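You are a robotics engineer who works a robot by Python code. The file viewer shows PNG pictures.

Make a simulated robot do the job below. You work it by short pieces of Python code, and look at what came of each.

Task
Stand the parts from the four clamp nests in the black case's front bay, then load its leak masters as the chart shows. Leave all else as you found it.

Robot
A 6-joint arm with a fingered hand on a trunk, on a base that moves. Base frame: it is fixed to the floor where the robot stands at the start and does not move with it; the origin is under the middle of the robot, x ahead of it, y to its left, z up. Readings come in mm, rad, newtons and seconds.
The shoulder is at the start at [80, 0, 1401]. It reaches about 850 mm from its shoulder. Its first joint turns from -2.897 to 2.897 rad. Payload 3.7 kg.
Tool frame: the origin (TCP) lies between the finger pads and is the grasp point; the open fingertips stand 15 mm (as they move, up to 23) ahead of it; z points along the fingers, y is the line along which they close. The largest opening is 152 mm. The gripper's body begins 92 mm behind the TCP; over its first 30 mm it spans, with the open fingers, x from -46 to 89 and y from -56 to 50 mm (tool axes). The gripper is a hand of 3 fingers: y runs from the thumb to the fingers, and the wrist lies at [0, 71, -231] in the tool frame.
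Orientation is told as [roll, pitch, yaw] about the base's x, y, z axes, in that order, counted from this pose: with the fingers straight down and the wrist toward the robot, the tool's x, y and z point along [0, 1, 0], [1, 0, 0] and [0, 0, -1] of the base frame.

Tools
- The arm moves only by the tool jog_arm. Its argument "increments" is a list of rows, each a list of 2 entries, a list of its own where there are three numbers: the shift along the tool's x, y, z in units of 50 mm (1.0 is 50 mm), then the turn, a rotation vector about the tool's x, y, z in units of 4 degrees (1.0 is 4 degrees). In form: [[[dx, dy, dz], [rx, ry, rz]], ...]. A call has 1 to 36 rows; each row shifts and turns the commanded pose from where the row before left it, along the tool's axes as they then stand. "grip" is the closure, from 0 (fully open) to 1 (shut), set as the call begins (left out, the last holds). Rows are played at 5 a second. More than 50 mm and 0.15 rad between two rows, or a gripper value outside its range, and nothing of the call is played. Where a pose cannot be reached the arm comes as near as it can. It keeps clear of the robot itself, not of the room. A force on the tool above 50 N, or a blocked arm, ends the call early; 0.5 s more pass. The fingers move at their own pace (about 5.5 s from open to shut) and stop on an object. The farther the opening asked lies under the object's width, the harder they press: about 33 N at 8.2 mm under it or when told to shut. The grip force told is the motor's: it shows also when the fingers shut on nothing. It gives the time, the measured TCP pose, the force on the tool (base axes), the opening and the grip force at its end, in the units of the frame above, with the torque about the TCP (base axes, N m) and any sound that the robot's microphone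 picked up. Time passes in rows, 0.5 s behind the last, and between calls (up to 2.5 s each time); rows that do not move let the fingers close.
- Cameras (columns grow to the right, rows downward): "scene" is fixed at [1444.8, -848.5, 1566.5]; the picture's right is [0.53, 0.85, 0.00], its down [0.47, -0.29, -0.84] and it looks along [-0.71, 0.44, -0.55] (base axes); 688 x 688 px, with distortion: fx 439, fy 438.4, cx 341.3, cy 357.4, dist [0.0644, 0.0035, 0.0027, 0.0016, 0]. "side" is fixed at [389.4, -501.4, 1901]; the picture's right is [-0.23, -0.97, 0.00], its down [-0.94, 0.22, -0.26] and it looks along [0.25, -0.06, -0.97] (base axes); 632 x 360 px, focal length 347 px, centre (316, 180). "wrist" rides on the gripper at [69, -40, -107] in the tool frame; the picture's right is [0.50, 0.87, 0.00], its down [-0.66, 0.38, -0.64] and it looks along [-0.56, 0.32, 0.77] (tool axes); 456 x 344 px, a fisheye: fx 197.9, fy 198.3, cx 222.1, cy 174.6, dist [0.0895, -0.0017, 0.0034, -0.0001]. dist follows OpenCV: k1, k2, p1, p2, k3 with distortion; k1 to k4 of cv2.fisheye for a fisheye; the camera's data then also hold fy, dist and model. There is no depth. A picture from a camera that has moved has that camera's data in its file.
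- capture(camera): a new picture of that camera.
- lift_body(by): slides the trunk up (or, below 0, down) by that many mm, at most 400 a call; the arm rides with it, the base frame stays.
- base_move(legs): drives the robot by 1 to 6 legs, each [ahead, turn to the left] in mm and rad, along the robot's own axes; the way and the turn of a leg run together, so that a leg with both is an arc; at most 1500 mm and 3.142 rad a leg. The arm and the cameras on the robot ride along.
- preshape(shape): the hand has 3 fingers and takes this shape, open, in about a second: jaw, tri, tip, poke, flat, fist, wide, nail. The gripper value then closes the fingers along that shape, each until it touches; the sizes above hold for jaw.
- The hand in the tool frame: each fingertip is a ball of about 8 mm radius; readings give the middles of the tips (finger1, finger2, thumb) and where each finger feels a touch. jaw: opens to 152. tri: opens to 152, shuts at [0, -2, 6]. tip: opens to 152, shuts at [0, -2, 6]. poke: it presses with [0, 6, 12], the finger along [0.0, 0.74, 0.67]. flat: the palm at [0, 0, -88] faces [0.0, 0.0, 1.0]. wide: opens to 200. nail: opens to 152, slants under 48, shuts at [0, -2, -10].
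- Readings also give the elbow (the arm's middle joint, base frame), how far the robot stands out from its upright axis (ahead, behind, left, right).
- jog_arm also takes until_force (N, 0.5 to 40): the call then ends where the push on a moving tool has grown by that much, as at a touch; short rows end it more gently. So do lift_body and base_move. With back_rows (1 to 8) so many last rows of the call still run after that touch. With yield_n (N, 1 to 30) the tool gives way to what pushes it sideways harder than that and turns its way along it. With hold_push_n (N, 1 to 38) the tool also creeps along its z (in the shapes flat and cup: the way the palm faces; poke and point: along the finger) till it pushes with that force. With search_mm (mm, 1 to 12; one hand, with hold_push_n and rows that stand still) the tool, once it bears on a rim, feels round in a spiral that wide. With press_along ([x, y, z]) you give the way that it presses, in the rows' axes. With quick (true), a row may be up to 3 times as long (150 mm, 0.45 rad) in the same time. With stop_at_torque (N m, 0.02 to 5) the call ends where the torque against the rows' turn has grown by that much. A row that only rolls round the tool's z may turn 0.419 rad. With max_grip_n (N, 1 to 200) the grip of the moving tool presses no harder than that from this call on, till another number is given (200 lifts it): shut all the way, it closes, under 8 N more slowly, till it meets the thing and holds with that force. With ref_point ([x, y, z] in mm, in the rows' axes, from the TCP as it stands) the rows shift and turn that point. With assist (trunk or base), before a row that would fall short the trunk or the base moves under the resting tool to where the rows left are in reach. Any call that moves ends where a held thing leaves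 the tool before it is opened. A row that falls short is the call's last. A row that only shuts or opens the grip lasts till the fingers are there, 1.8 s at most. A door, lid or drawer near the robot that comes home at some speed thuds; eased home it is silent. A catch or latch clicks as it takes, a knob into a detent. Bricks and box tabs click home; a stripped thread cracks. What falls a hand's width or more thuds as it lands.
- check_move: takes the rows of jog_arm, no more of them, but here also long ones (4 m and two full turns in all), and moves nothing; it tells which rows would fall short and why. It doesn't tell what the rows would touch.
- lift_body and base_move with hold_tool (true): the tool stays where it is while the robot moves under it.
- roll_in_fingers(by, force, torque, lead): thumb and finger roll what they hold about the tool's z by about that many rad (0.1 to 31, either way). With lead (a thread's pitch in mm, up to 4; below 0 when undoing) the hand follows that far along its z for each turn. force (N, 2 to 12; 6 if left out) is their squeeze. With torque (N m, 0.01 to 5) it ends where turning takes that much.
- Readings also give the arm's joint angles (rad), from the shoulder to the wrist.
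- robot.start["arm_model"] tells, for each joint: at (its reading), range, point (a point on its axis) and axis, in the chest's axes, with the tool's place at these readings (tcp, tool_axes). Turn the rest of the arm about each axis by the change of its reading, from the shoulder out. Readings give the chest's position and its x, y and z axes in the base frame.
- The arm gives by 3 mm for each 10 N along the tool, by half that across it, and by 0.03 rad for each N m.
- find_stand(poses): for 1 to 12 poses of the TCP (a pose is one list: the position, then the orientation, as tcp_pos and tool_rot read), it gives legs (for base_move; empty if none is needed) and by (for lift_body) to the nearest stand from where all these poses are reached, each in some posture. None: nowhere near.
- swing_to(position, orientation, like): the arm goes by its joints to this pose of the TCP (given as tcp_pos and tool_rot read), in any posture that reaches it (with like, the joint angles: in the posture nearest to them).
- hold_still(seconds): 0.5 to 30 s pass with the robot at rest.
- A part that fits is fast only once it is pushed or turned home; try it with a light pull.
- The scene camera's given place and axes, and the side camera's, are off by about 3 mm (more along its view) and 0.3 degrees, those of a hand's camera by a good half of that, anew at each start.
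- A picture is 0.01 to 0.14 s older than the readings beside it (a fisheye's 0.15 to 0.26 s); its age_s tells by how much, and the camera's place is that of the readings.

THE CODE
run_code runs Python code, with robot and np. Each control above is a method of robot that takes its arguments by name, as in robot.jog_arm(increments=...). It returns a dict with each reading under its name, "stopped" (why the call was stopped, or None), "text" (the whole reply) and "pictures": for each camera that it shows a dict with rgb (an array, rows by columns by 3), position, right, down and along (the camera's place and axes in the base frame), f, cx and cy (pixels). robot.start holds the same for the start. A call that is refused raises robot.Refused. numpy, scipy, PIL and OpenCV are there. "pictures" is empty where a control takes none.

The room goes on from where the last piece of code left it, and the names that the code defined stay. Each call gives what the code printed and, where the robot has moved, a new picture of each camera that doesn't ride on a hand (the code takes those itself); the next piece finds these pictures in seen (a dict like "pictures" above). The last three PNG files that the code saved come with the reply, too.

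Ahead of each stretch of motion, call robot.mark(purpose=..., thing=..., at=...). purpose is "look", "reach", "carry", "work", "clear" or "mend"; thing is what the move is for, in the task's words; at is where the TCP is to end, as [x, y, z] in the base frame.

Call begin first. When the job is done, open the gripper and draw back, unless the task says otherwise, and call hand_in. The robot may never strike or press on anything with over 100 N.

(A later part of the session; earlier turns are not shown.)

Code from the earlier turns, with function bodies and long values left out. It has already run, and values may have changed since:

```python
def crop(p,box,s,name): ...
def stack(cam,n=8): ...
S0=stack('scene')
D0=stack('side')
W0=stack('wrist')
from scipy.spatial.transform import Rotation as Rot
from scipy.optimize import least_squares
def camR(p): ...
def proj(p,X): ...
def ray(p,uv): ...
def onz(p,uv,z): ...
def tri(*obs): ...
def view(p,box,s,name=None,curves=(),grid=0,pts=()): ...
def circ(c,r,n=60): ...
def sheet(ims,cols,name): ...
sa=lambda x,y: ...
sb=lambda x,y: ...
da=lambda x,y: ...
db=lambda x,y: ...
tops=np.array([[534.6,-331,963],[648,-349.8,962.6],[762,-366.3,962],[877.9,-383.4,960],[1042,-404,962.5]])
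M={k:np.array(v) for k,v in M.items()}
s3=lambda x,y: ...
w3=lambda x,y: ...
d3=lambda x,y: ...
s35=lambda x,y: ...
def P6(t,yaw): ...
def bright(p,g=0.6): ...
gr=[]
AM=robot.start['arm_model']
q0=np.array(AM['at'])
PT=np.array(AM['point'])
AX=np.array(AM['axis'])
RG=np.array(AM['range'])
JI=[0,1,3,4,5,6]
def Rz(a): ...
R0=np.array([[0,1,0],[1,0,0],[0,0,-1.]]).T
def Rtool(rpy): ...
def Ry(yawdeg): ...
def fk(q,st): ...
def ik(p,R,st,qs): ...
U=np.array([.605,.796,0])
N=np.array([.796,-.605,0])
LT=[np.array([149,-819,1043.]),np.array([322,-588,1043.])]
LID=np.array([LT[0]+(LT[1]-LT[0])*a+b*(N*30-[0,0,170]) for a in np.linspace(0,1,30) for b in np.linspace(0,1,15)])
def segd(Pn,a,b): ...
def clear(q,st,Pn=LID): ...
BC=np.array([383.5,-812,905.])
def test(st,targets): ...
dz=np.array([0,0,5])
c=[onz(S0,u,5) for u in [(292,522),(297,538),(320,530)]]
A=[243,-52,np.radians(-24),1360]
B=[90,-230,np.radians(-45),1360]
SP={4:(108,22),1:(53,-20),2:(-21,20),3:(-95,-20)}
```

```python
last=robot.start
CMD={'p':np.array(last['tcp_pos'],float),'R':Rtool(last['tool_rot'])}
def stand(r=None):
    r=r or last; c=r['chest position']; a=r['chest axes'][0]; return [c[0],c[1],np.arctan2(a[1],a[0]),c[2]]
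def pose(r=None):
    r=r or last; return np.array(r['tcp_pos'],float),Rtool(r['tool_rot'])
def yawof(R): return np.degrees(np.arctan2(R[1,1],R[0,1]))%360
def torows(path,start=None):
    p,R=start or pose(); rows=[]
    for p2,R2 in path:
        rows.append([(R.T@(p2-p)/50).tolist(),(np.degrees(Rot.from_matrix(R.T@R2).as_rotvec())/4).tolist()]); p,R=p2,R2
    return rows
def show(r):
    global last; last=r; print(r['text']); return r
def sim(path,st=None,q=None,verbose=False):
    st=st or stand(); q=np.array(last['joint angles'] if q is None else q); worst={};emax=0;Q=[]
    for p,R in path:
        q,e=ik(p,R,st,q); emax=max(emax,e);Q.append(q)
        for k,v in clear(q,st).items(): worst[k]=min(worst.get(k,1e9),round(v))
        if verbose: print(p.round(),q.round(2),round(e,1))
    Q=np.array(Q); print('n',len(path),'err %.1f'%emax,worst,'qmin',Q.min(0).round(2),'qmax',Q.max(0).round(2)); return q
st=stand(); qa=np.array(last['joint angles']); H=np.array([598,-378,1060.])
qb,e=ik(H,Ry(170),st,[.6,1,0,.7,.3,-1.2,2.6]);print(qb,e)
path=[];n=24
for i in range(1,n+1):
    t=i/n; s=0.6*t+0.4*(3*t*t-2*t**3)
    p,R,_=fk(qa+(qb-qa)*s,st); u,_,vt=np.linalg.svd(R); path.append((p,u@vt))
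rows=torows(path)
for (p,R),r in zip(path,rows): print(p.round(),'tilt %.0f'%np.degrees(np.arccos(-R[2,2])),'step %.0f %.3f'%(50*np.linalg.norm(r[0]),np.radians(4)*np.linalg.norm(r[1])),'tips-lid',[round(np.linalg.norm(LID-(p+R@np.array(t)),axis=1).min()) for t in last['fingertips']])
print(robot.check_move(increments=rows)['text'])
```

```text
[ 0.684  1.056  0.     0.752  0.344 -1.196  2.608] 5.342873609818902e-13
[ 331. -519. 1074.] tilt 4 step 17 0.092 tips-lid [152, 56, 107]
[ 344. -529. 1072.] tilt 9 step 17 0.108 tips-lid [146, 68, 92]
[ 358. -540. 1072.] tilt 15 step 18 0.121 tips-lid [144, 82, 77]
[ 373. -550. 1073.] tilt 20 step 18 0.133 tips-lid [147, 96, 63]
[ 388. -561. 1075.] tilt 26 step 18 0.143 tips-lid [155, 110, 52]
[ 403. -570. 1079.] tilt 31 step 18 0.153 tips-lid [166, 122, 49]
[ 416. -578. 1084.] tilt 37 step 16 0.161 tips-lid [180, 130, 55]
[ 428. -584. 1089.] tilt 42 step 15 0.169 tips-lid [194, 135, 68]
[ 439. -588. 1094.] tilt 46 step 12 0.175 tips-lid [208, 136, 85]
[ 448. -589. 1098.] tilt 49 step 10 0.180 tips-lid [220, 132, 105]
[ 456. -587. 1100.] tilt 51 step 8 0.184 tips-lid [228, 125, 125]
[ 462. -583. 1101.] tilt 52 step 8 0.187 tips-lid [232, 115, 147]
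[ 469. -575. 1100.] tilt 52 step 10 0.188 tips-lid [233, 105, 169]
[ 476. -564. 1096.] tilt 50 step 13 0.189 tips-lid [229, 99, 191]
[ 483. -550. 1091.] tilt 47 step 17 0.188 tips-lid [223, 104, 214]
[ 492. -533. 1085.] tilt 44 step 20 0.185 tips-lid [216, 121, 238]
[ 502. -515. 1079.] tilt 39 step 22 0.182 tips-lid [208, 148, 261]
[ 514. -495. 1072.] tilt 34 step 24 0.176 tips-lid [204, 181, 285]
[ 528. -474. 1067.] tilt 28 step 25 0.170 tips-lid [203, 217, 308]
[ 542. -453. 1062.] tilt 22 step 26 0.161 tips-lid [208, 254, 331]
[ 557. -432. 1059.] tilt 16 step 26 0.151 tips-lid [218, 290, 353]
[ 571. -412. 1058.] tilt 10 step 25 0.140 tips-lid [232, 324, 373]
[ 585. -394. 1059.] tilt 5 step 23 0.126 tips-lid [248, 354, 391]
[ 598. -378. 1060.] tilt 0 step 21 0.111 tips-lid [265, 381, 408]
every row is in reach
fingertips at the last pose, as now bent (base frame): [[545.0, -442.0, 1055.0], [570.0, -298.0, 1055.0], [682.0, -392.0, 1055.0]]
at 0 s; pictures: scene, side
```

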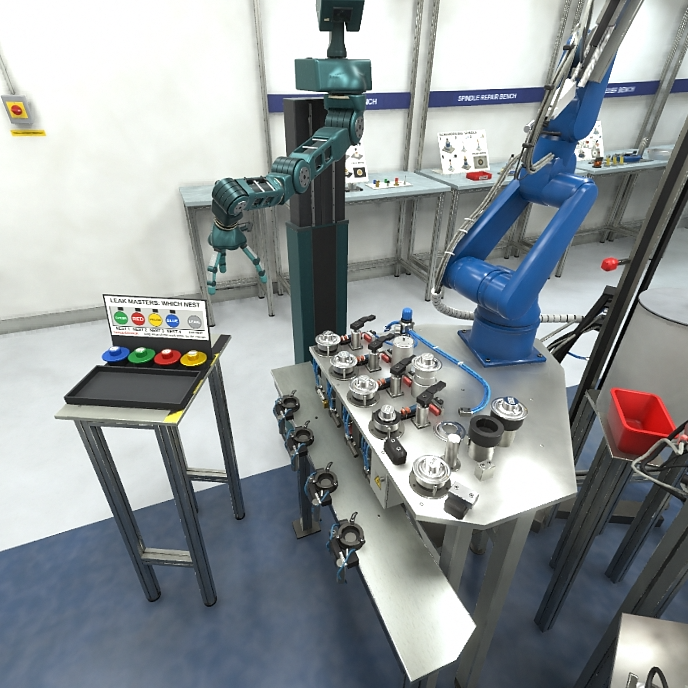

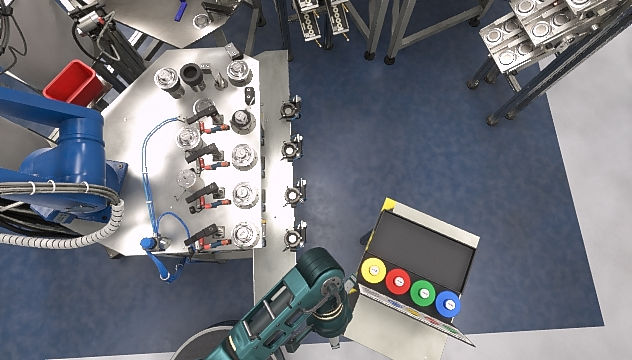

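```python
p0,Rs=pose(); n=27; path=[]; q=qa.copy()
for i in range(1,n+1):
    t=i/n; s=0.7*t+0.3*(3*t*t-2*t**3)
    pt=p0+(H-p0)*s; Rt=Ry(-190*s); ql=qa+(qb-qa)*s
    lo=RG[JI,0].copy();hi=RG[JI,1].copy();lo[2]=0.5;lo[4]=-1.97
    def f(x):
        qq=np.zeros(7);qq[JI]=x;a,b,_=fk(qq,st);return np.r_[(a-pt)*[.3,.3,1],100*Rot.from_matrix(b@Rt.T).as_rotvec(),25*(qq-ql)*[1,1,1,4,1,1,1]]
    q[JI]=least_squares(f,np.clip(q[JI],lo+1e-3,hi-1e-3),bounds=(lo,hi)).x
    p,R,_=fk(q,st); u,_,vt=np.linalg.svd(R); path.append((p,u@vt))
    print(q.round(2),p.round(),'tilt %.0f'%np.degrees(np.arccos(-R[2,2])),min(round(np.linalg.norm(LID-(p+R@np.array(t)),axis=1).min()) for t in last['fingertips']))
rows=torows(path); print(max(np.radians(4)*np.linalg.norm(r[1]) for r in rows))
print(robot.check_move(increments=rows)['text'])
```

```text
[ 1.04  1.2   0.    0.5  -0.62 -1.97 -1.16] [ 321. -524. 1074.] tilt 4 50
[ 1.04  1.2   0.    0.5  -0.58 -1.97 -1.07] [ 328. -528. 1072.] tilt 7 54
[ 1.04  1.2   0.    0.5  -0.54 -1.97 -0.97] [ 336. -532. 1071.] tilt 9 59
[ 1.04  1.2   0.    0.5  -0.48 -1.97 -0.85] [ 346. -536. 1069.] tilt 13 64
[ 1.03  1.19  0.    0.5  -0.41 -1.97 -0.71] [ 359. -538. 1067.] tilt 16 69
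[ 1.02  1.19  0.    0.5  -0.32 -1.97 -0.55] [ 375. -537. 1065.] tilt 19 73
[ 1.01  1.19  0.    0.5  -0.22 -1.97 -0.36] [ 394. -534. 1064.] tilt 22 75
[ 0.99  1.19  0.    0.5  -0.1  -1.97 -0.15] [ 415. -525. 1063.] tilt 23 76
[ 0.96  1.19  0.    0.5   0.02 -1.97  0.07] [ 436. -512. 1062.] tilt 24 78
[ 0.94  1.19  0.    0.5   0.15 -1.97  0.29] [ 453. -496. 1062.] tilt 22 85
[ 0.92  1.19  0.    0.5   0.26 -1.97  0.5 ] [ 465. -478. 1062.] tilt 20 98
[ 0.91  1.19  0.    0.5   0.36 -1.97  0.68] [ 471. -462. 1063.] tilt 17 114
[ 0.91  1.19  0.    0.5   0.44 -1.97  0.84] [ 474. -447. 1064.] tilt 13 131
[ 0.9   1.17  0.    0.54  0.52 -1.97  1.  ] [ 476. -435. 1065.] tilt 10 148
[ 0.9   1.15  0.    0.58  0.58 -1.97  1.14] [ 477. -425. 1066.] tilt 7 164
[ 0.9   1.13  0.    0.62  0.63 -1.95  1.28] [ 479. -417. 1066.] tilt 5 181
[ 0.89  1.12  0.    0.64  0.65 -1.87  1.42] [ 493. -413. 1065.] tilt 4 200
[ 0.87  1.11  0.    0.65  0.66 -1.78  1.55] [ 506. -410. 1065.] tilt 4 221
[ 0.85  1.11  0.    0.67  0.66 -1.7   1.68] [ 519. -406. 1064.] tilt 3 235
[ 0.83  1.1   0.    0.68  0.65 -1.61  1.81] [ 532. -403. 1064.] tilt 3 238
[ 0.81  1.09  0.    0.69  0.63 -1.53  1.93] [ 544. -399. 1063.] tilt 2 240
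[ 0.79  1.08  0.    0.71  0.59 -1.46  2.05] [ 555. -396. 1062.] tilt 2 243
[ 0.76  1.08  0.    0.72  0.55 -1.39  2.17] [ 566. -392. 1062.] tilt 1 247
[ 0.74  1.07  0.    0.73  0.51 -1.33  2.28] [ 575. -389. 1061.] tilt 1 251
[ 0.72  1.06  0.    0.74  0.45 -1.28  2.4 ] [ 584. -385. 1061.] tilt 1 256
[ 0.7   1.06  0.    0.75  0.4  -1.23  2.5 ] [ 591. -381. 1060.] tilt 0 260
code12:11: RuntimeWarning: invalid value encountered in arccos
  print(q.round(2),p.round(),'tilt %.0f'%np.degrees(np.arccos(-R[2,2])),min(round(np.linalg.norm(LID-(p+R@np.array(t)),axis=1).min()) for t in last['fingertips']))
[ 0.68  1.06  0.    0.75  0.34 -1.2   2.61] [ 598. -378. 1060.] tilt nan 265
0.18675421320033608
every row is in reach
fingertips at the last pose, as now bent (base frame): [[545.0, -442.0, 1054.0], [571.0, -298.0, 1055.0], [682.0, -392.0, 1055.0]]
at 0 s; pictures: scene, side
```

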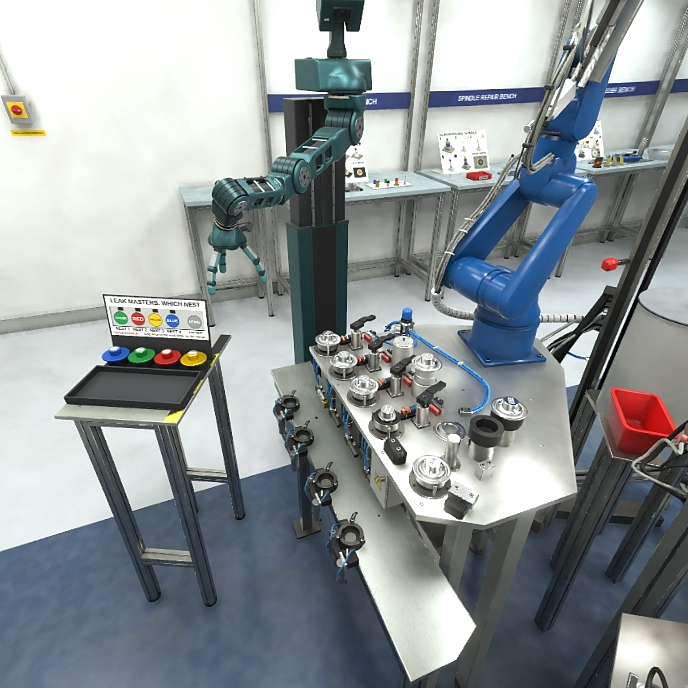

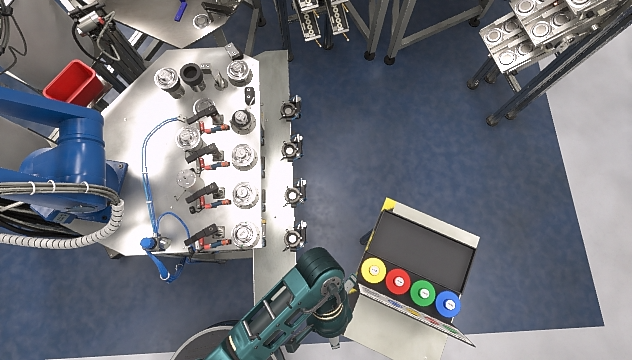

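```python
from scipy.spatial.transform import Slerp
def resample(path,vmax=42,wmax=0.135,start=None,v0=0.35,v1=0.3,acc=0.3):
    path=[start or pose()]+list(path); Pp=np.array([a for a,b in path]); RR=Rot.from_matrix([b for a,b in path])
    d=np.maximum(np.linalg.norm(np.diff(Pp,axis=0),axis=1)/vmax,(RR[:-1].inv()*RR[1:]).magnitude()/wmax)+1e-9
    s=np.r_[0,np.cumsum(d)]; g=np.linspace(0,s[-1],1000)
    v=np.minimum(1,np.minimum(np.sqrt(v0**2+2*acc*g),np.sqrt(v1**2+2*acc*(s[-1]-g))))
    T=np.r_[0,np.cumsum(np.diff(g)/(0.5*(v[1:]+v[:-1])))]; n=int(np.ceil(T[-1])); ss=np.clip(np.interp(np.arange(1,n+1)*T[-1]/n,T,g),0,s[-1])
    sl=Slerp(s,RR); return [(np.array([np.interp(x,s,Pp[:,k]) for k in range(3)]),sl(x).as_matrix()) for x in ss]
pp=resample(path); rows=torows(pp); print(len(rows))
robot.mark(purpose='reach',thing='part in clamp nest 4',at=[878,-383,965])
show(robot.jog_arm(increments=rows,grip=0.6))
W1=stack('wrist',4); view(W1,(0,0,456,344),3,'a.png',curves=[circ(t,15) for t in tops[:4]]+[(circ(t-[0,0,17],35),'red') for t in tops[:3]])
```

```text
28
time: 6.0
tcp_pos: [599.5, -379.2, 1060.4]
tool_rot: [-0.001, 0.005, 2.963]
force: [0.1, 0.4, -0.2]
wrist_torque: [-0.01, 0.01, 0.01]
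width: 59.0
finger_force: 0.1
shape: jaw
fingertips: [[32.7, 19.2, 6.5], [-32.3, 18.7, 6.1], [0.5, -37.1, 5.7]]
joint angles: [0.684, 1.07, 0.0, 0.724, 0.347, -1.182, 2.604]
elbow: [322.5, -201.1, 1266.9]
joints allow a turn about the tool's z of: [0.349, -0.349]
trunk travel left (down, up): [-762.0, 78.0]
robot x, y, heading: [2.2, 2.0, 0.001]
stands out: [677.0, 268.0, 304.0, 481.0]
chest position: [1.4, -1.3, 1400.8]
chest axes: [[1.0, 0.0, -0.0002], [0.0, 1.0, 0.0001], [0.0002, -0.0001, 1.0]]
at 6 s; pictures: scene, side, a.png
```

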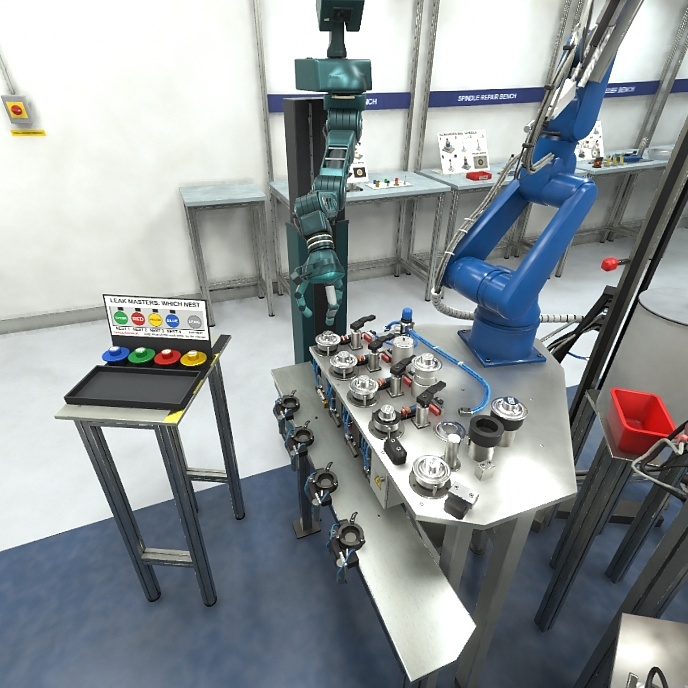

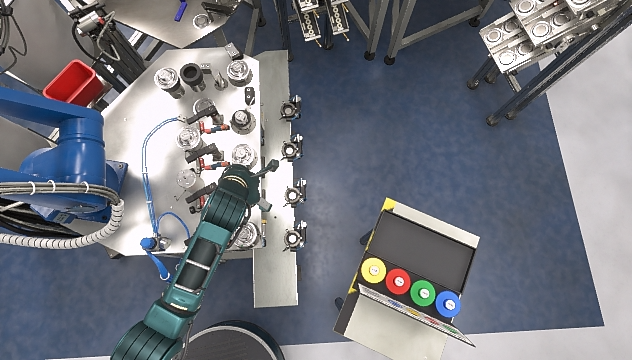

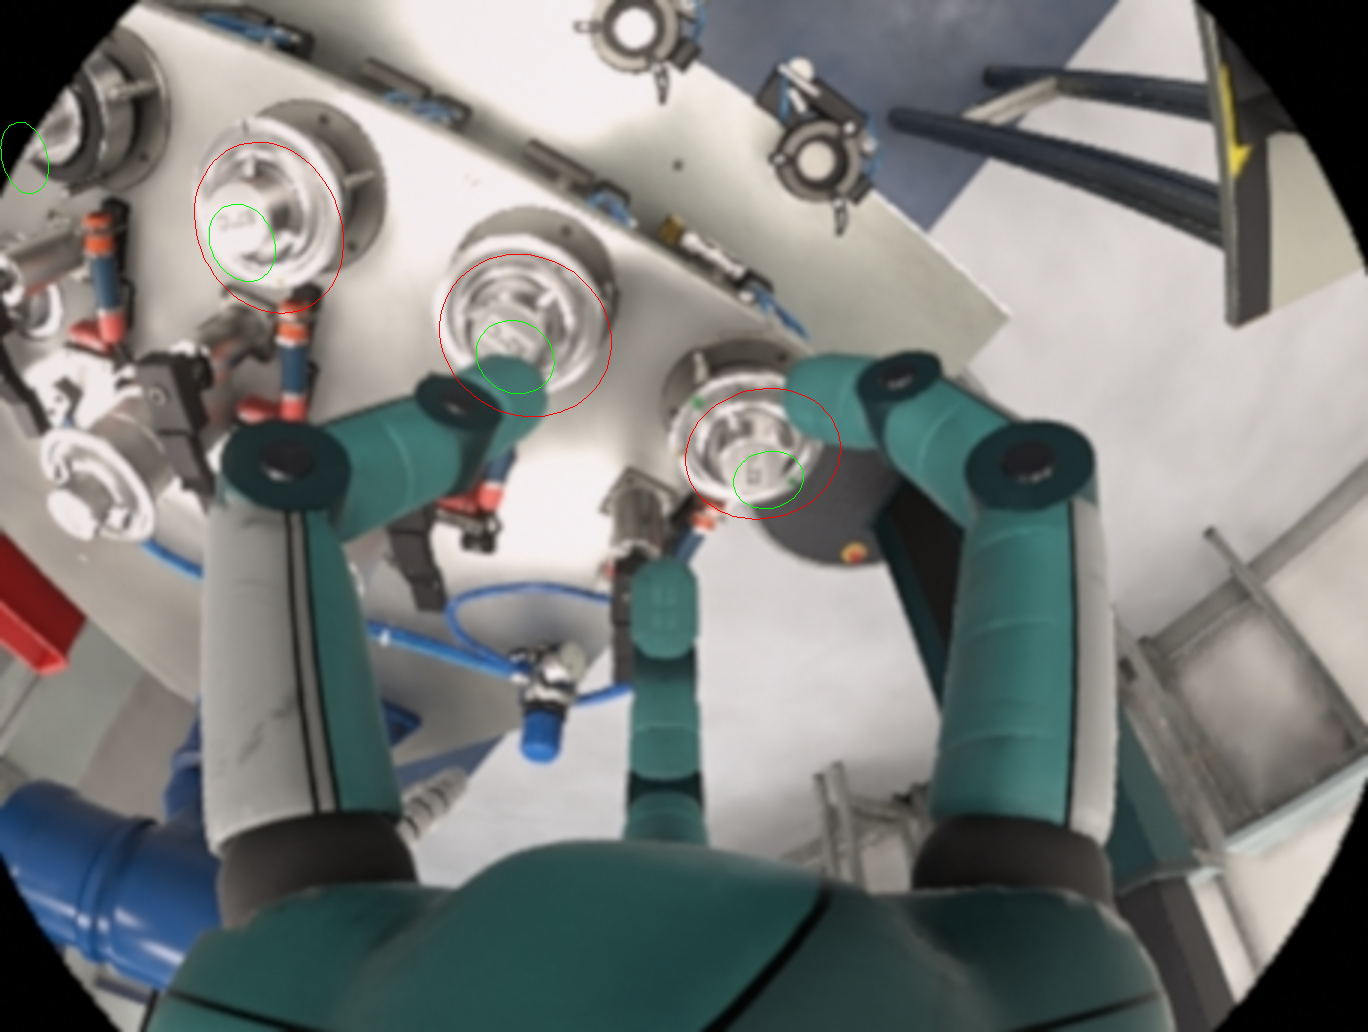

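```python
S1=stack('scene',4);D1=stack('side',4); r1=last
def tipsw(r):
    p,R=pose(r); return np.array([p+R@np.array(t) for t in r['fingertips']])
def ball(p,c,r):
    d=c-p['position'];d/=np.linalg.norm(d);a=np.cross(d,[0.3,0.2,1]);a/=np.linalg.norm(a);b=np.cross(d,a)
    return np.array([c+r*(np.cos(t)*a+np.sin(t)*b) for t in np.linspace(0,6.3,40)])
sheet([view(S0,(200,245,275,300),9,curves=[(ball(S0,c,8),'red') for c in tipsw(robot.start)],grid=10),view(bright(S1),(285,280,360,335),9,curves=[(ball(S1,c,8),'red') for c in tipsw(r1)],grid=10)],2,'a.png')
view(W1,(55,25,305,230),5.5,'b.png',curves=[(ball(W1,c,8),'red') for c in tipsw(r1)],grid=10)
view(W0,(60,80,380,250),4,'c.png',curves=[(ball(W0,c,8),'red') for c in tipsw(robot.start)]+[circ(M['yellow'],14),circ(M['yellow']-[0,0,17],35)],grid=10)
print(W1['position'],pose()[1].T@(W1['position']-pose()[0]))
```

```text
[ 624.  -454.3 1167.1] [  69.447  -37.984 -106.581]
at 6 s; pictures: a.png, b.png, c.png
```

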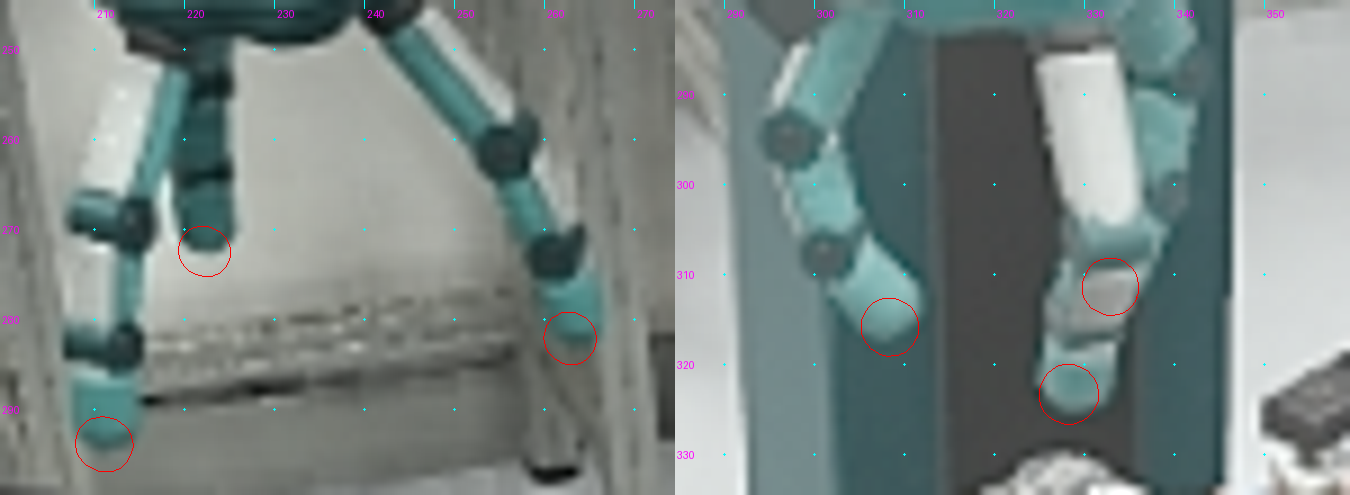

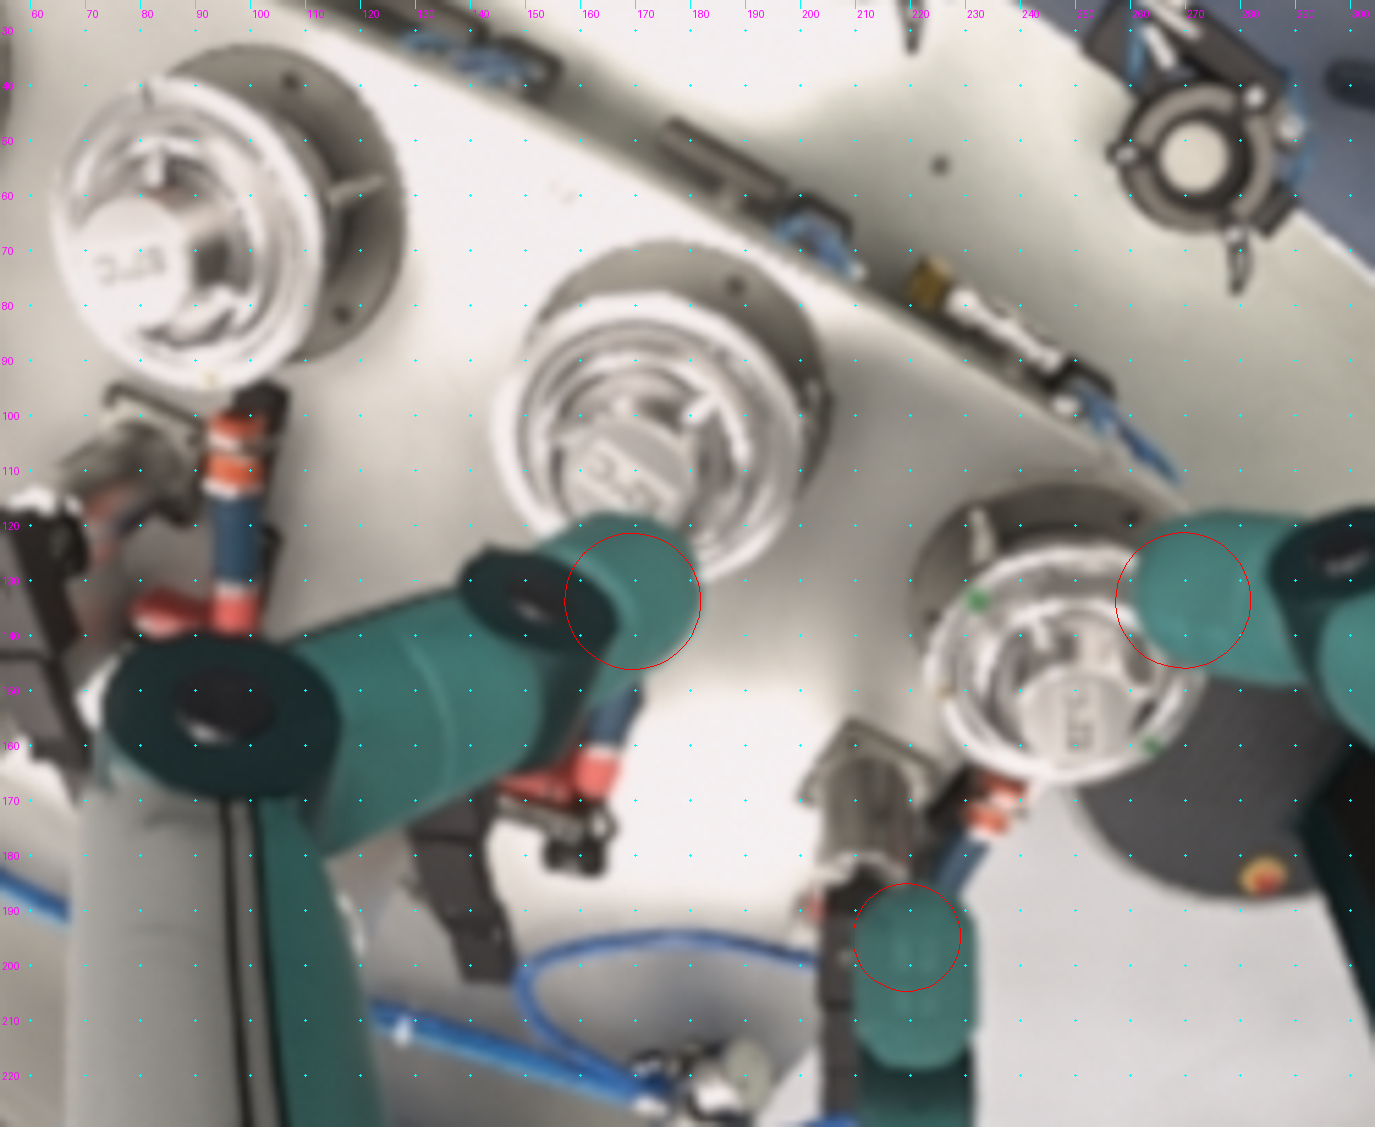

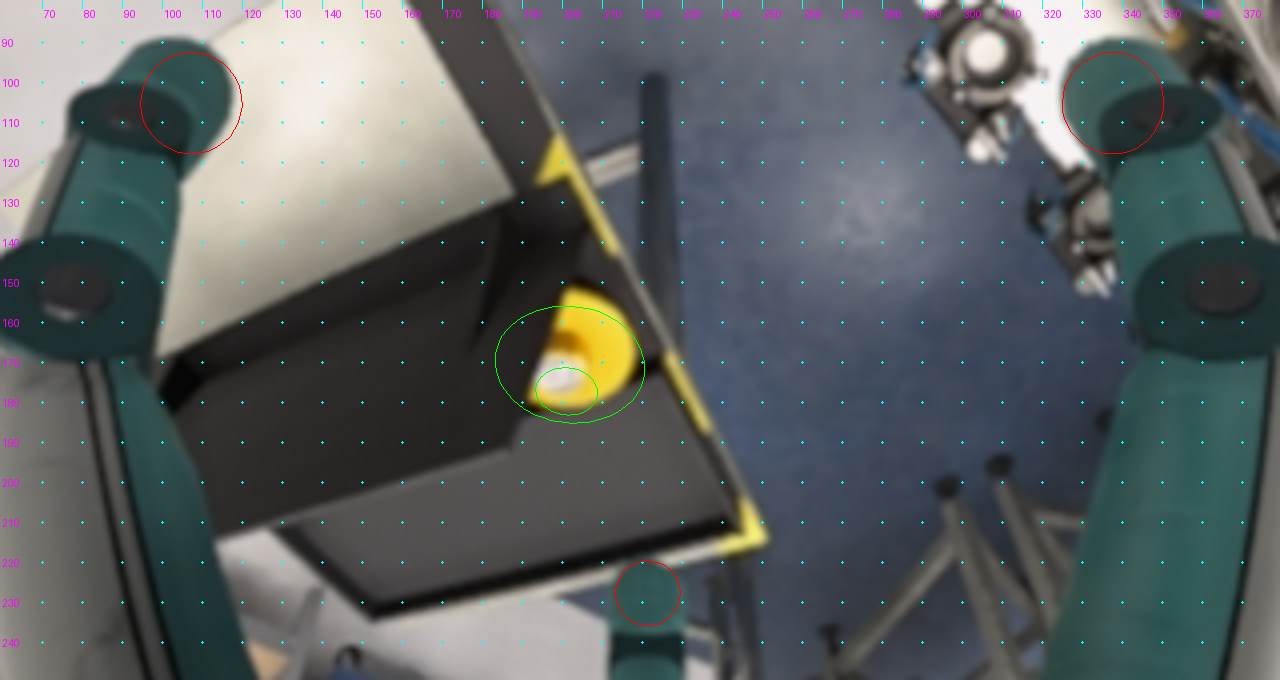

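```python
def Z(o,s): return lambda L:np.array([[o[0]+x/s-.5,o[1]+y/s-.5] for x,y in L])
zb=Z((55,25),5.5); zw=Z((350,30),7)
VIEWS={'S':(S0,'S'),'D':(D0,'D'),'W0':(W0,'W'),'W1':(W1,'W')}
OB=[] # (view, point name, uv, sigma)
for n,a,b in [('blue',(387,411),(660,719)),('green',(543,418),(508,650)),('red',(699,428),(356,579)),('yellow',(857,435),(206,512)),('lidl',(315,85),(818,973)),('lidr',(942,120),(118,655)),('tfr',(765,860),(279,72)),('tfl',(27,818),(841,315))]:
    OB+=[('S',n,sa(*a),.4),('D',n,da(*b),.4)]
for n,a,b in [('p1',(262,193),(563,970)),('p2',(333,288),(560,762)),('p3',(423,398),(555,567)),('p4',(527,537),(548,381)),('p5',(730,770),(535,133)),('tc',(178,258),(660,1037)),('tc2',(660,1015),(645,103)),('reg',(617,88),(78,1018)),('p6',(712,298),(278,487))]:
    OB+=[('S',n,sb(*a),.4),('D',n,db(*b),.4)]
OB+=[('W1','p3',zb([(131,266)])[0],.7),('W1','p2',zb([(630,483)])[0],.7),('W1','p1',zb([(1080,720)])[0],1),('W1','p6',w3(72,512),1),
 ('W0','yellow',np.array([199.5,172.2]),.7),('W0','tfr',np.array([251.5,215]),.7),('W0','tc',np.array([365.3,76.3]),.7),('W0','lidr',np.array([187.5,191.3]),.8),
 ('S','hole',np.array([315.9,417.2]),.4),('W1','hole',zb([(940,165)])[0],.4),('D','hole',db(727,886),.4),
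 ('S','shc',s3(692,150),.5),('W0','shc',np.array([236.6,28.9]),.6),('W1','shc',w3(1012,317),.6),
 ('S','tb',s3(573,45),.5),('W0','tb',w3(513,170),.7),('W1','tb',w3(1238,327),.7)]
FIX=[('S',tipsw(robot.start)[1],np.array([211.4,291.2]),.6),('S',tipsw(robot.start)[0],np.array([263.3,279.7]),.6),('S',tipsw(robot.start)[2],np.array([222.4,269.4]),.6),('S',tipsw(r1)[0],np.array([308.6,314]),.6),('S',tipsw(r1)[2],np.array([329,322]),.6)]
CI=[('W1','p3','fl',zb([(52,210),(75,125),(150,77),(230,100),(290,165),(323,260),(300,345),(225,390),(140,365),(75,295)])),
('W1','p2','fl',zb([(491,425),(520,345),(580,302),(640,292),(730,312),(785,370),(803,450),(775,530),(715,578),(520,510)])),
('W1','p1','fl',zb([(923,680),(950,605),(1020,555),(1090,545),(1205,675),(1160,750),(1060,783),(965,755)])),
('W1','p3','pl',zb([(165,72),(250,44),(340,80),(395,160),(407,230),(380,320),(320,360)])),
('W1','p2','pl',zb([(530,325),(580,265),(665,240),(760,270),(815,340),(831,420)])),
('W1','p1','pl',zb([(912,610),(935,540),(990,497),(1060,483),(1140,500)])),
('W0','p1','fl',zw([(292,420),(320,320),(380,248),(455,222),(520,265),(537,350),(450,505),(375,540),(310,500)])),
('W0','p2','fl',zw([(427,770),(450,690),(510,615),(570,592),(625,640),(620,720),(540,810),(470,830)]))]
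def adj(p,x):
    q=dict(p);R=camR(p);q['position']=np.array(p['position'])+R.T@x[:3];R2=Rot.from_rotvec(np.radians(x[3:6])).as_matrix()@R
    q['right'],q['down'],q['along']=R2;return q
def cres(p,c,r,uv):
    C=proj(p,circ(c,r,181));m=C[:-1].mean(0);out=[]
    for u in uv:
        k=np.argmin(((C[:-1]-u)**2).sum(1));t=C[k+1]-C[(k-1)%180];nn=np.array([t[1],-t[0]])/np.linalg.norm(t)
        out.append((u-C[k])@nn*np.sign(nn@(C[k]-m)))
    return np.array(out)
def BA():
    names=sorted({o[1] for o in OB}); X0=np.array([tri(*[(VIEWS[o[0]][0],o[2]) for o in OB if o[1]==n])[0] for n in names]); wv=[k for k in VIEWS if VIEWS[k][1]=='W']
    def un(x):
        E={'S':x[:6],'D':x[6:12],'W':x[12:18]};V={k:adj(p,E[c]) for k,(p,c) in VIEWS.items()}
        e=x[22:22+6*len(wv)].reshape(-1,6)
        for k,ee in zip(wv,e):V[k]=adj(V[k],ee)
        return E,V,{'fl':x[18:20],'pl':x[20:22]},e,dict(zip(names,x[22+6*len(wv):].reshape(-1,3)))
    def f(x):
        E,V,G,e,X=un(x);r=[E['S']/[2.5,2.5,4,.25,.25,.25],E['D']/[2.5,2.5,4,.25,.25,.25],E['W']/[1.4,1.4,2,.15,.15,.15],(e/[.7,.7,.7,.12,.12,.12]).ravel()]
        r+=[(proj(V[v],X[n])[0]-uv)/s for v,n,uv,s in OB]+[(proj(V[v],c)[0]-uv)/s for v,c,uv,s in FIX]
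        r+=[cres(V[v],X[n]-[0,0,G[g][0]],G[g][1],uv)/.8 for v,n,g,uv in CI]
        return np.concatenate(r)
    s=least_squares(f,np.r_[np.zeros(18),18,35,52,39,np.zeros(6*len(wv)),X0.ravel()],loss='soft_l1');print('rms',np.sqrt(np.mean(s.fun**2)));return un(s.x)
E,V,G,e,X=BA();print(E,G,e)
for k,v in X.items():print(k,v)
```

```text
rms 1.10413005261254
{'S': array([-1.964,  0.087,  0.238,  0.268, -0.066,  0.142]), 'D': array([ 0.392, -0.731,  0.789,  0.079, -0.095, -0.168]), 'W': array([ 0.205,  2.22 ,  0.528, -0.03 , -0.18 ,  0.123])} {'fl': array([19.959, 35.349]), 'pl': array([51.203, 39.987])} [[-0.052  0.023  0.123 -0.009  0.049 -0.067]
 [ 0.103  0.297 -0.059 -0.01  -1.104  0.99 ]]
blue [ 225.534 -836.267  905.632]
green [ 269.826 -778.059  906.475]
hole [ 598.958 -410.562  733.496]
lidl [ 146.047 -820.906 1034.556]
lidr [ 321.118 -590.04  1032.981]
p1 [ 535.503 -331.742  957.126]
p2 [ 648.939 -351.402  957.249]
p3 [ 763.224 -368.185  957.836]
p4 [ 879.194 -385.667  955.334]
p5 [1043.333 -406.191  959.33 ]
p6 [ 826.845 -235.711 1010.007]
red [ 315.449 -719.969  906.43 ]
reg [566.25  -82.919 975.729]
shc [ 303.758 -422.312  726.107]
tb [ 227.46  -513.352  851.225]
tc [ 492.261 -368.212  898.693]
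tc2 [1088.302 -474.199  902.537]
tfl [  377.164 -1003.738   849.655]
tfr [ 560.864 -765.062  851.36 ]
yellow [ 358.996 -660.63   905.915]
at 6 s; pictures: none, as the robot has not moved
```

```python
for i in range(2):
    r=robot.capture(camera='wrist');print(r['text']);w=r['pictures']['wrist'];print({k:v for k,v in w.items() if k!='rgb'})
print({k:v for k,v in W1.items() if k!='rgb'})
for w,r in ((W0,robot.start),(W1,r1)):
    p,R=pose(r);print(R.T@(w['position']-p),camR(w)@R)
```

```text
taken
{'position': array([ 624. , -454.3, 1167.1]), 'right': array([-0.94 , -0.341, -0.004]), 'down': array([-0.264,  0.72 ,  0.643]), 'along': array([-0.216,  0.605, -0.766]), 'f': 197.9, 'cx': 222.1, 'cy': 174.6, 'fy': 198.3, 'dist': array([ 0.089, -0.002,  0.003, -0.   ]), 'model': 'fisheye', 'age_s': 0.255}
taken
{'position': array([ 624. , -454.3, 1167.1]), 'right': array([-0.94 , -0.341, -0.004]), 'down': array([-0.264,  0.72 ,  0.643]), 'along': array([-0.216,  0.605, -0.766]), 'f': 197.9, 'cx': 222.1, 'cy': 174.6, 'fy': 198.3, 'dist': array([ 0.089, -0.002,  0.003, -0.   ]), 'model': 'fisheye', 'age_s': 0.255}
{'position': array([ 624. , -454.3, 1167.1]), 'right': array([-0.94 , -0.341, -0.004]), 'down': array([-0.264,  0.72 ,  0.643]), 'along': array([-0.216,  0.605, -0.766]), 'f': 197.9, 'cx': 222.1, 'cy': 174.6, 'fy': 198.3, 'dist': array([ 0.089, -0.002,  0.003, -0.   ]), 'model': 'fisheye', 'age_s': 0.255}
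[  69.193  -39.8   -106.869] [[ 0.5    0.866 -0.001]
 [-0.663  0.382 -0.643]
 [-0.557  0.322  0.765]]
[  69.447  -37.984 -106.581] [[ 0.503  0.865 -0.001]
 [-0.662  0.384 -0.644]
 [-0.556  0.324  0.765]]
at 6 s; pictures: none, as the robot has not moved
```

```python
Wn=adj(W1,E['W'])
for v,n,uv,s in OB:
    if v[0]=='W':print(v,n,(proj(V[v],X[n])[0]-uv),(proj(adj(VIEWS[v][0],E['W']),X[n])[0]-uv))
for v,n,g,uv in CI: print(v,n,g,cres(V[v],X[n]-[0,0,G[g][0]],G[g][1],uv).round(1))
for v,c,uv,s in FIX:print(proj(V[v],c)[0]-uv)
foot=[onz(V['S'],s3(598,590),0),onz(V['S'],s3(460,575),0)]
cs=[]
for t in [X['p%d'%i] for i in (1,2,3,4,6)]: cs+=[circ(t,15),(circ(t-[0,0,20],35),'red')]
cs+=[circ(f,20) for f in foot]+[(circ([1,0,230],268),'yellow'),circ(X['reg'],15),circ(X['tb'],5),circ(X['shc'],5),circ(X['hole'],5)]
view(V['W1'],(0,0,456,260),3,'a.png',curves=cs);view(Wn,(0,0,456,260),3,'b.png',curves=cs)
```

```text
W1 p3 [ 0.049 -0.531] [2.353 2.792]
W1 p2 [-0.905 -0.065] [1.883 1.2  ]
W1 p1 [-0.42  -0.115] [ 3.156 -0.476]
W1 p6 [0.957 0.973] [5.641 4.562]
W0 yellow [0.136 0.872] [-0.052  0.828]
W0 tfr [ 0.584 -0.087] [ 0.343 -0.086]
W0 tc [-0.003  0.868] [-0.137  1.078]
W0 lidr [-0.757 -0.309] [-0.973 -0.367]
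W1 hole [-0.041 -0.068] [ 1.404 -0.093]
W0 shc [ 0.48  -0.621] [ 0.475 -0.586]
W1 shc [ 0.771 -0.524] [ 3.629 -2.876]
W0 tb [ 0.061 -0.129] [ 0.025 -0.177]
W1 tb [ 0.093 -0.151] [ 3.55  -3.989]
W1 p3 fl [ 0.2  0.8  0.4 -1.4 -1.9 -0.4  0.2 -0.2 -1.1 -0.5]
W1 p2 fl [ 0.4  0.1 -0.2 -0.3  1.2  1.  -0.  -0.5 -0.1 -0.4]
W1 p1 fl [ 0.8  0.2  0.1  0.2 -0.3 -0.1 -0.5  0.2]
W1 p3 pl [ 0.4  0.1  0.3  0.6  0.8  1.1 -0.1]
W1 p2 pl [-0.1  0.2  0.2  0.1 -0.7 -0.4]
W1 p1 pl [-0.4 -0.2 -0.6 -1.2 -0.5]
W0 p1 fl [ 0.1  0.  -0.2 -0.3 -0.2  0.1 -0.5  0.4  0.1]
W0 p2 fl [-0.7  0.   0.8  0.5  0.4  1.7  0.7 -0.4]
[-0.081  0.184]
[-0.166  0.032]
[0.035 0.538]
[ 0.146 -0.353]
[-0.35  -0.821]
at 6 s; pictures: a.png, b.png
```

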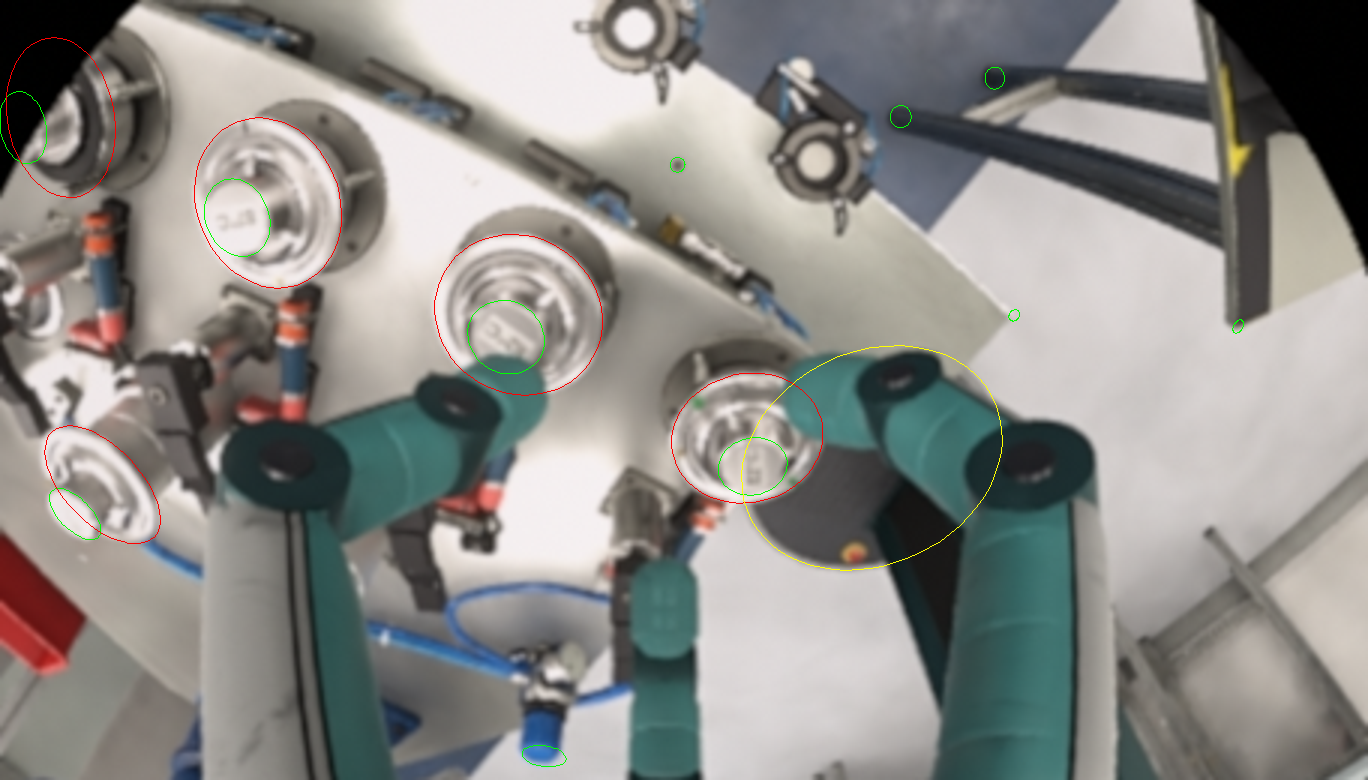

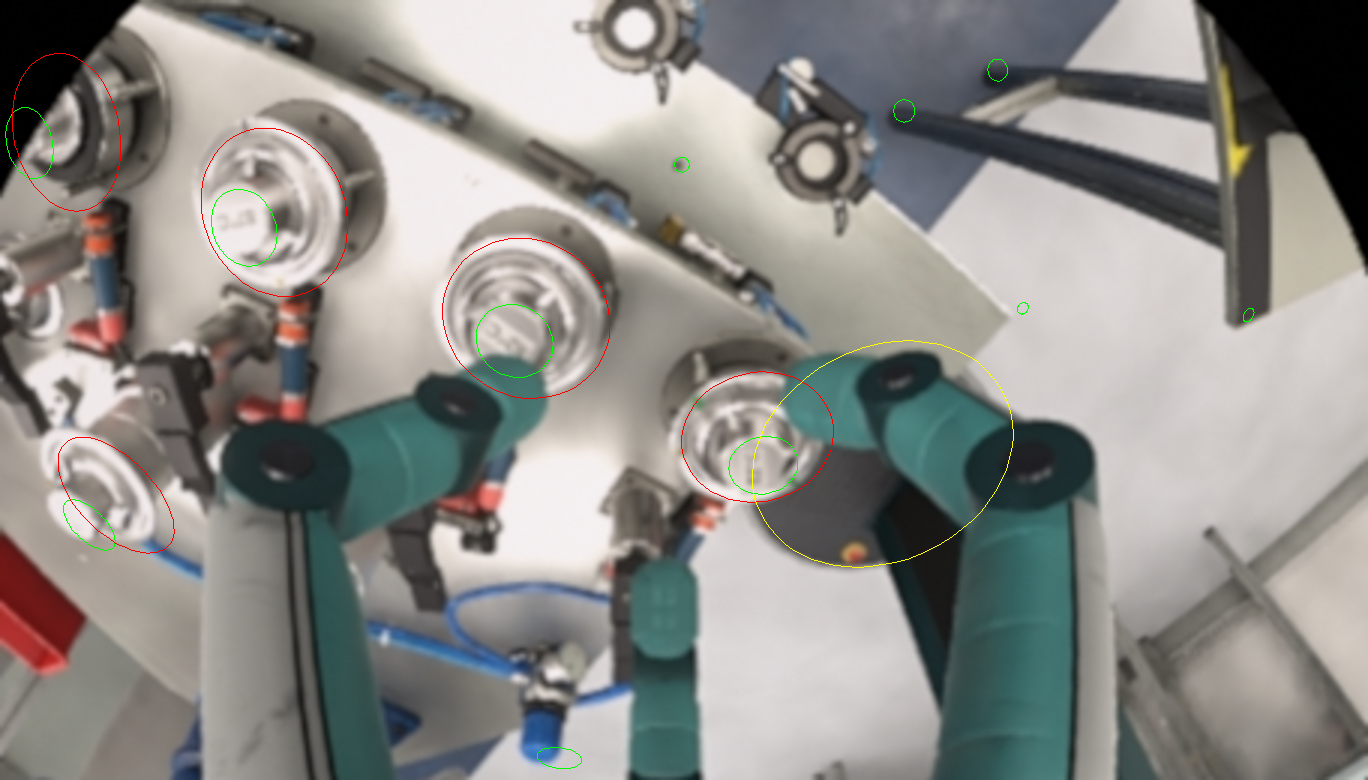

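```python
robot.mark(purpose='reach',thing='part in clamp nest 4',at=[879,-386,958])
show(robot.base_move(legs=[[249,-0.415]],hold_tool=True))
W2=stack('wrist',4);r2=last
cs=[]
for t in [X['p%d'%i] for i in (1,2,3,4,6)]: cs+=[circ(t,15),(circ(t-[0,0,20],35),'red')]
cs+=[circ(f,20) for f in foot]+[circ(X['reg'],15),circ(X['tb'],5),circ(X['shc'],5),circ(X['hole'],5)]
view(adj(W2,E['W']),(0,0,456,260),3,'a.png',curves=cs)
```

```text
time: 11.8
tcp_pos: [609.4, -373.3, 1062.1]
tool_rot: [0.004, 0.002, 2.979]
force: [0.8, 0.4, 0.0]
wrist_torque: [0.01, 0.03, -0.01]
width: 59.0
finger_force: 0.2
shape: jaw
fingertips: [[32.7, 19.2, 6.5], [-32.3, 18.7, 6.1], [0.5, -37.1, 5.7]]
joint angles: [0.506, 0.415, 0.0, 2.087, 0.478, -1.908, 2.695]
elbow: [424.5, -216.0, 1105.2]
trunk travel left (down, up): [-762.0, 78.0]
robot x, y, heading: [250.7, -52.0, -0.407]
stands out: [537.0, 268.0, 304.0, 304.0]
chest position: [247.3, -49.4, 1401.4]
chest axes: [[0.9208, -0.3901, 0.0003], [0.3901, 0.9208, 0.0001], [-0.0003, 0.0001, 1.0]]
at 12 s; pictures: scene, side, a.png
```

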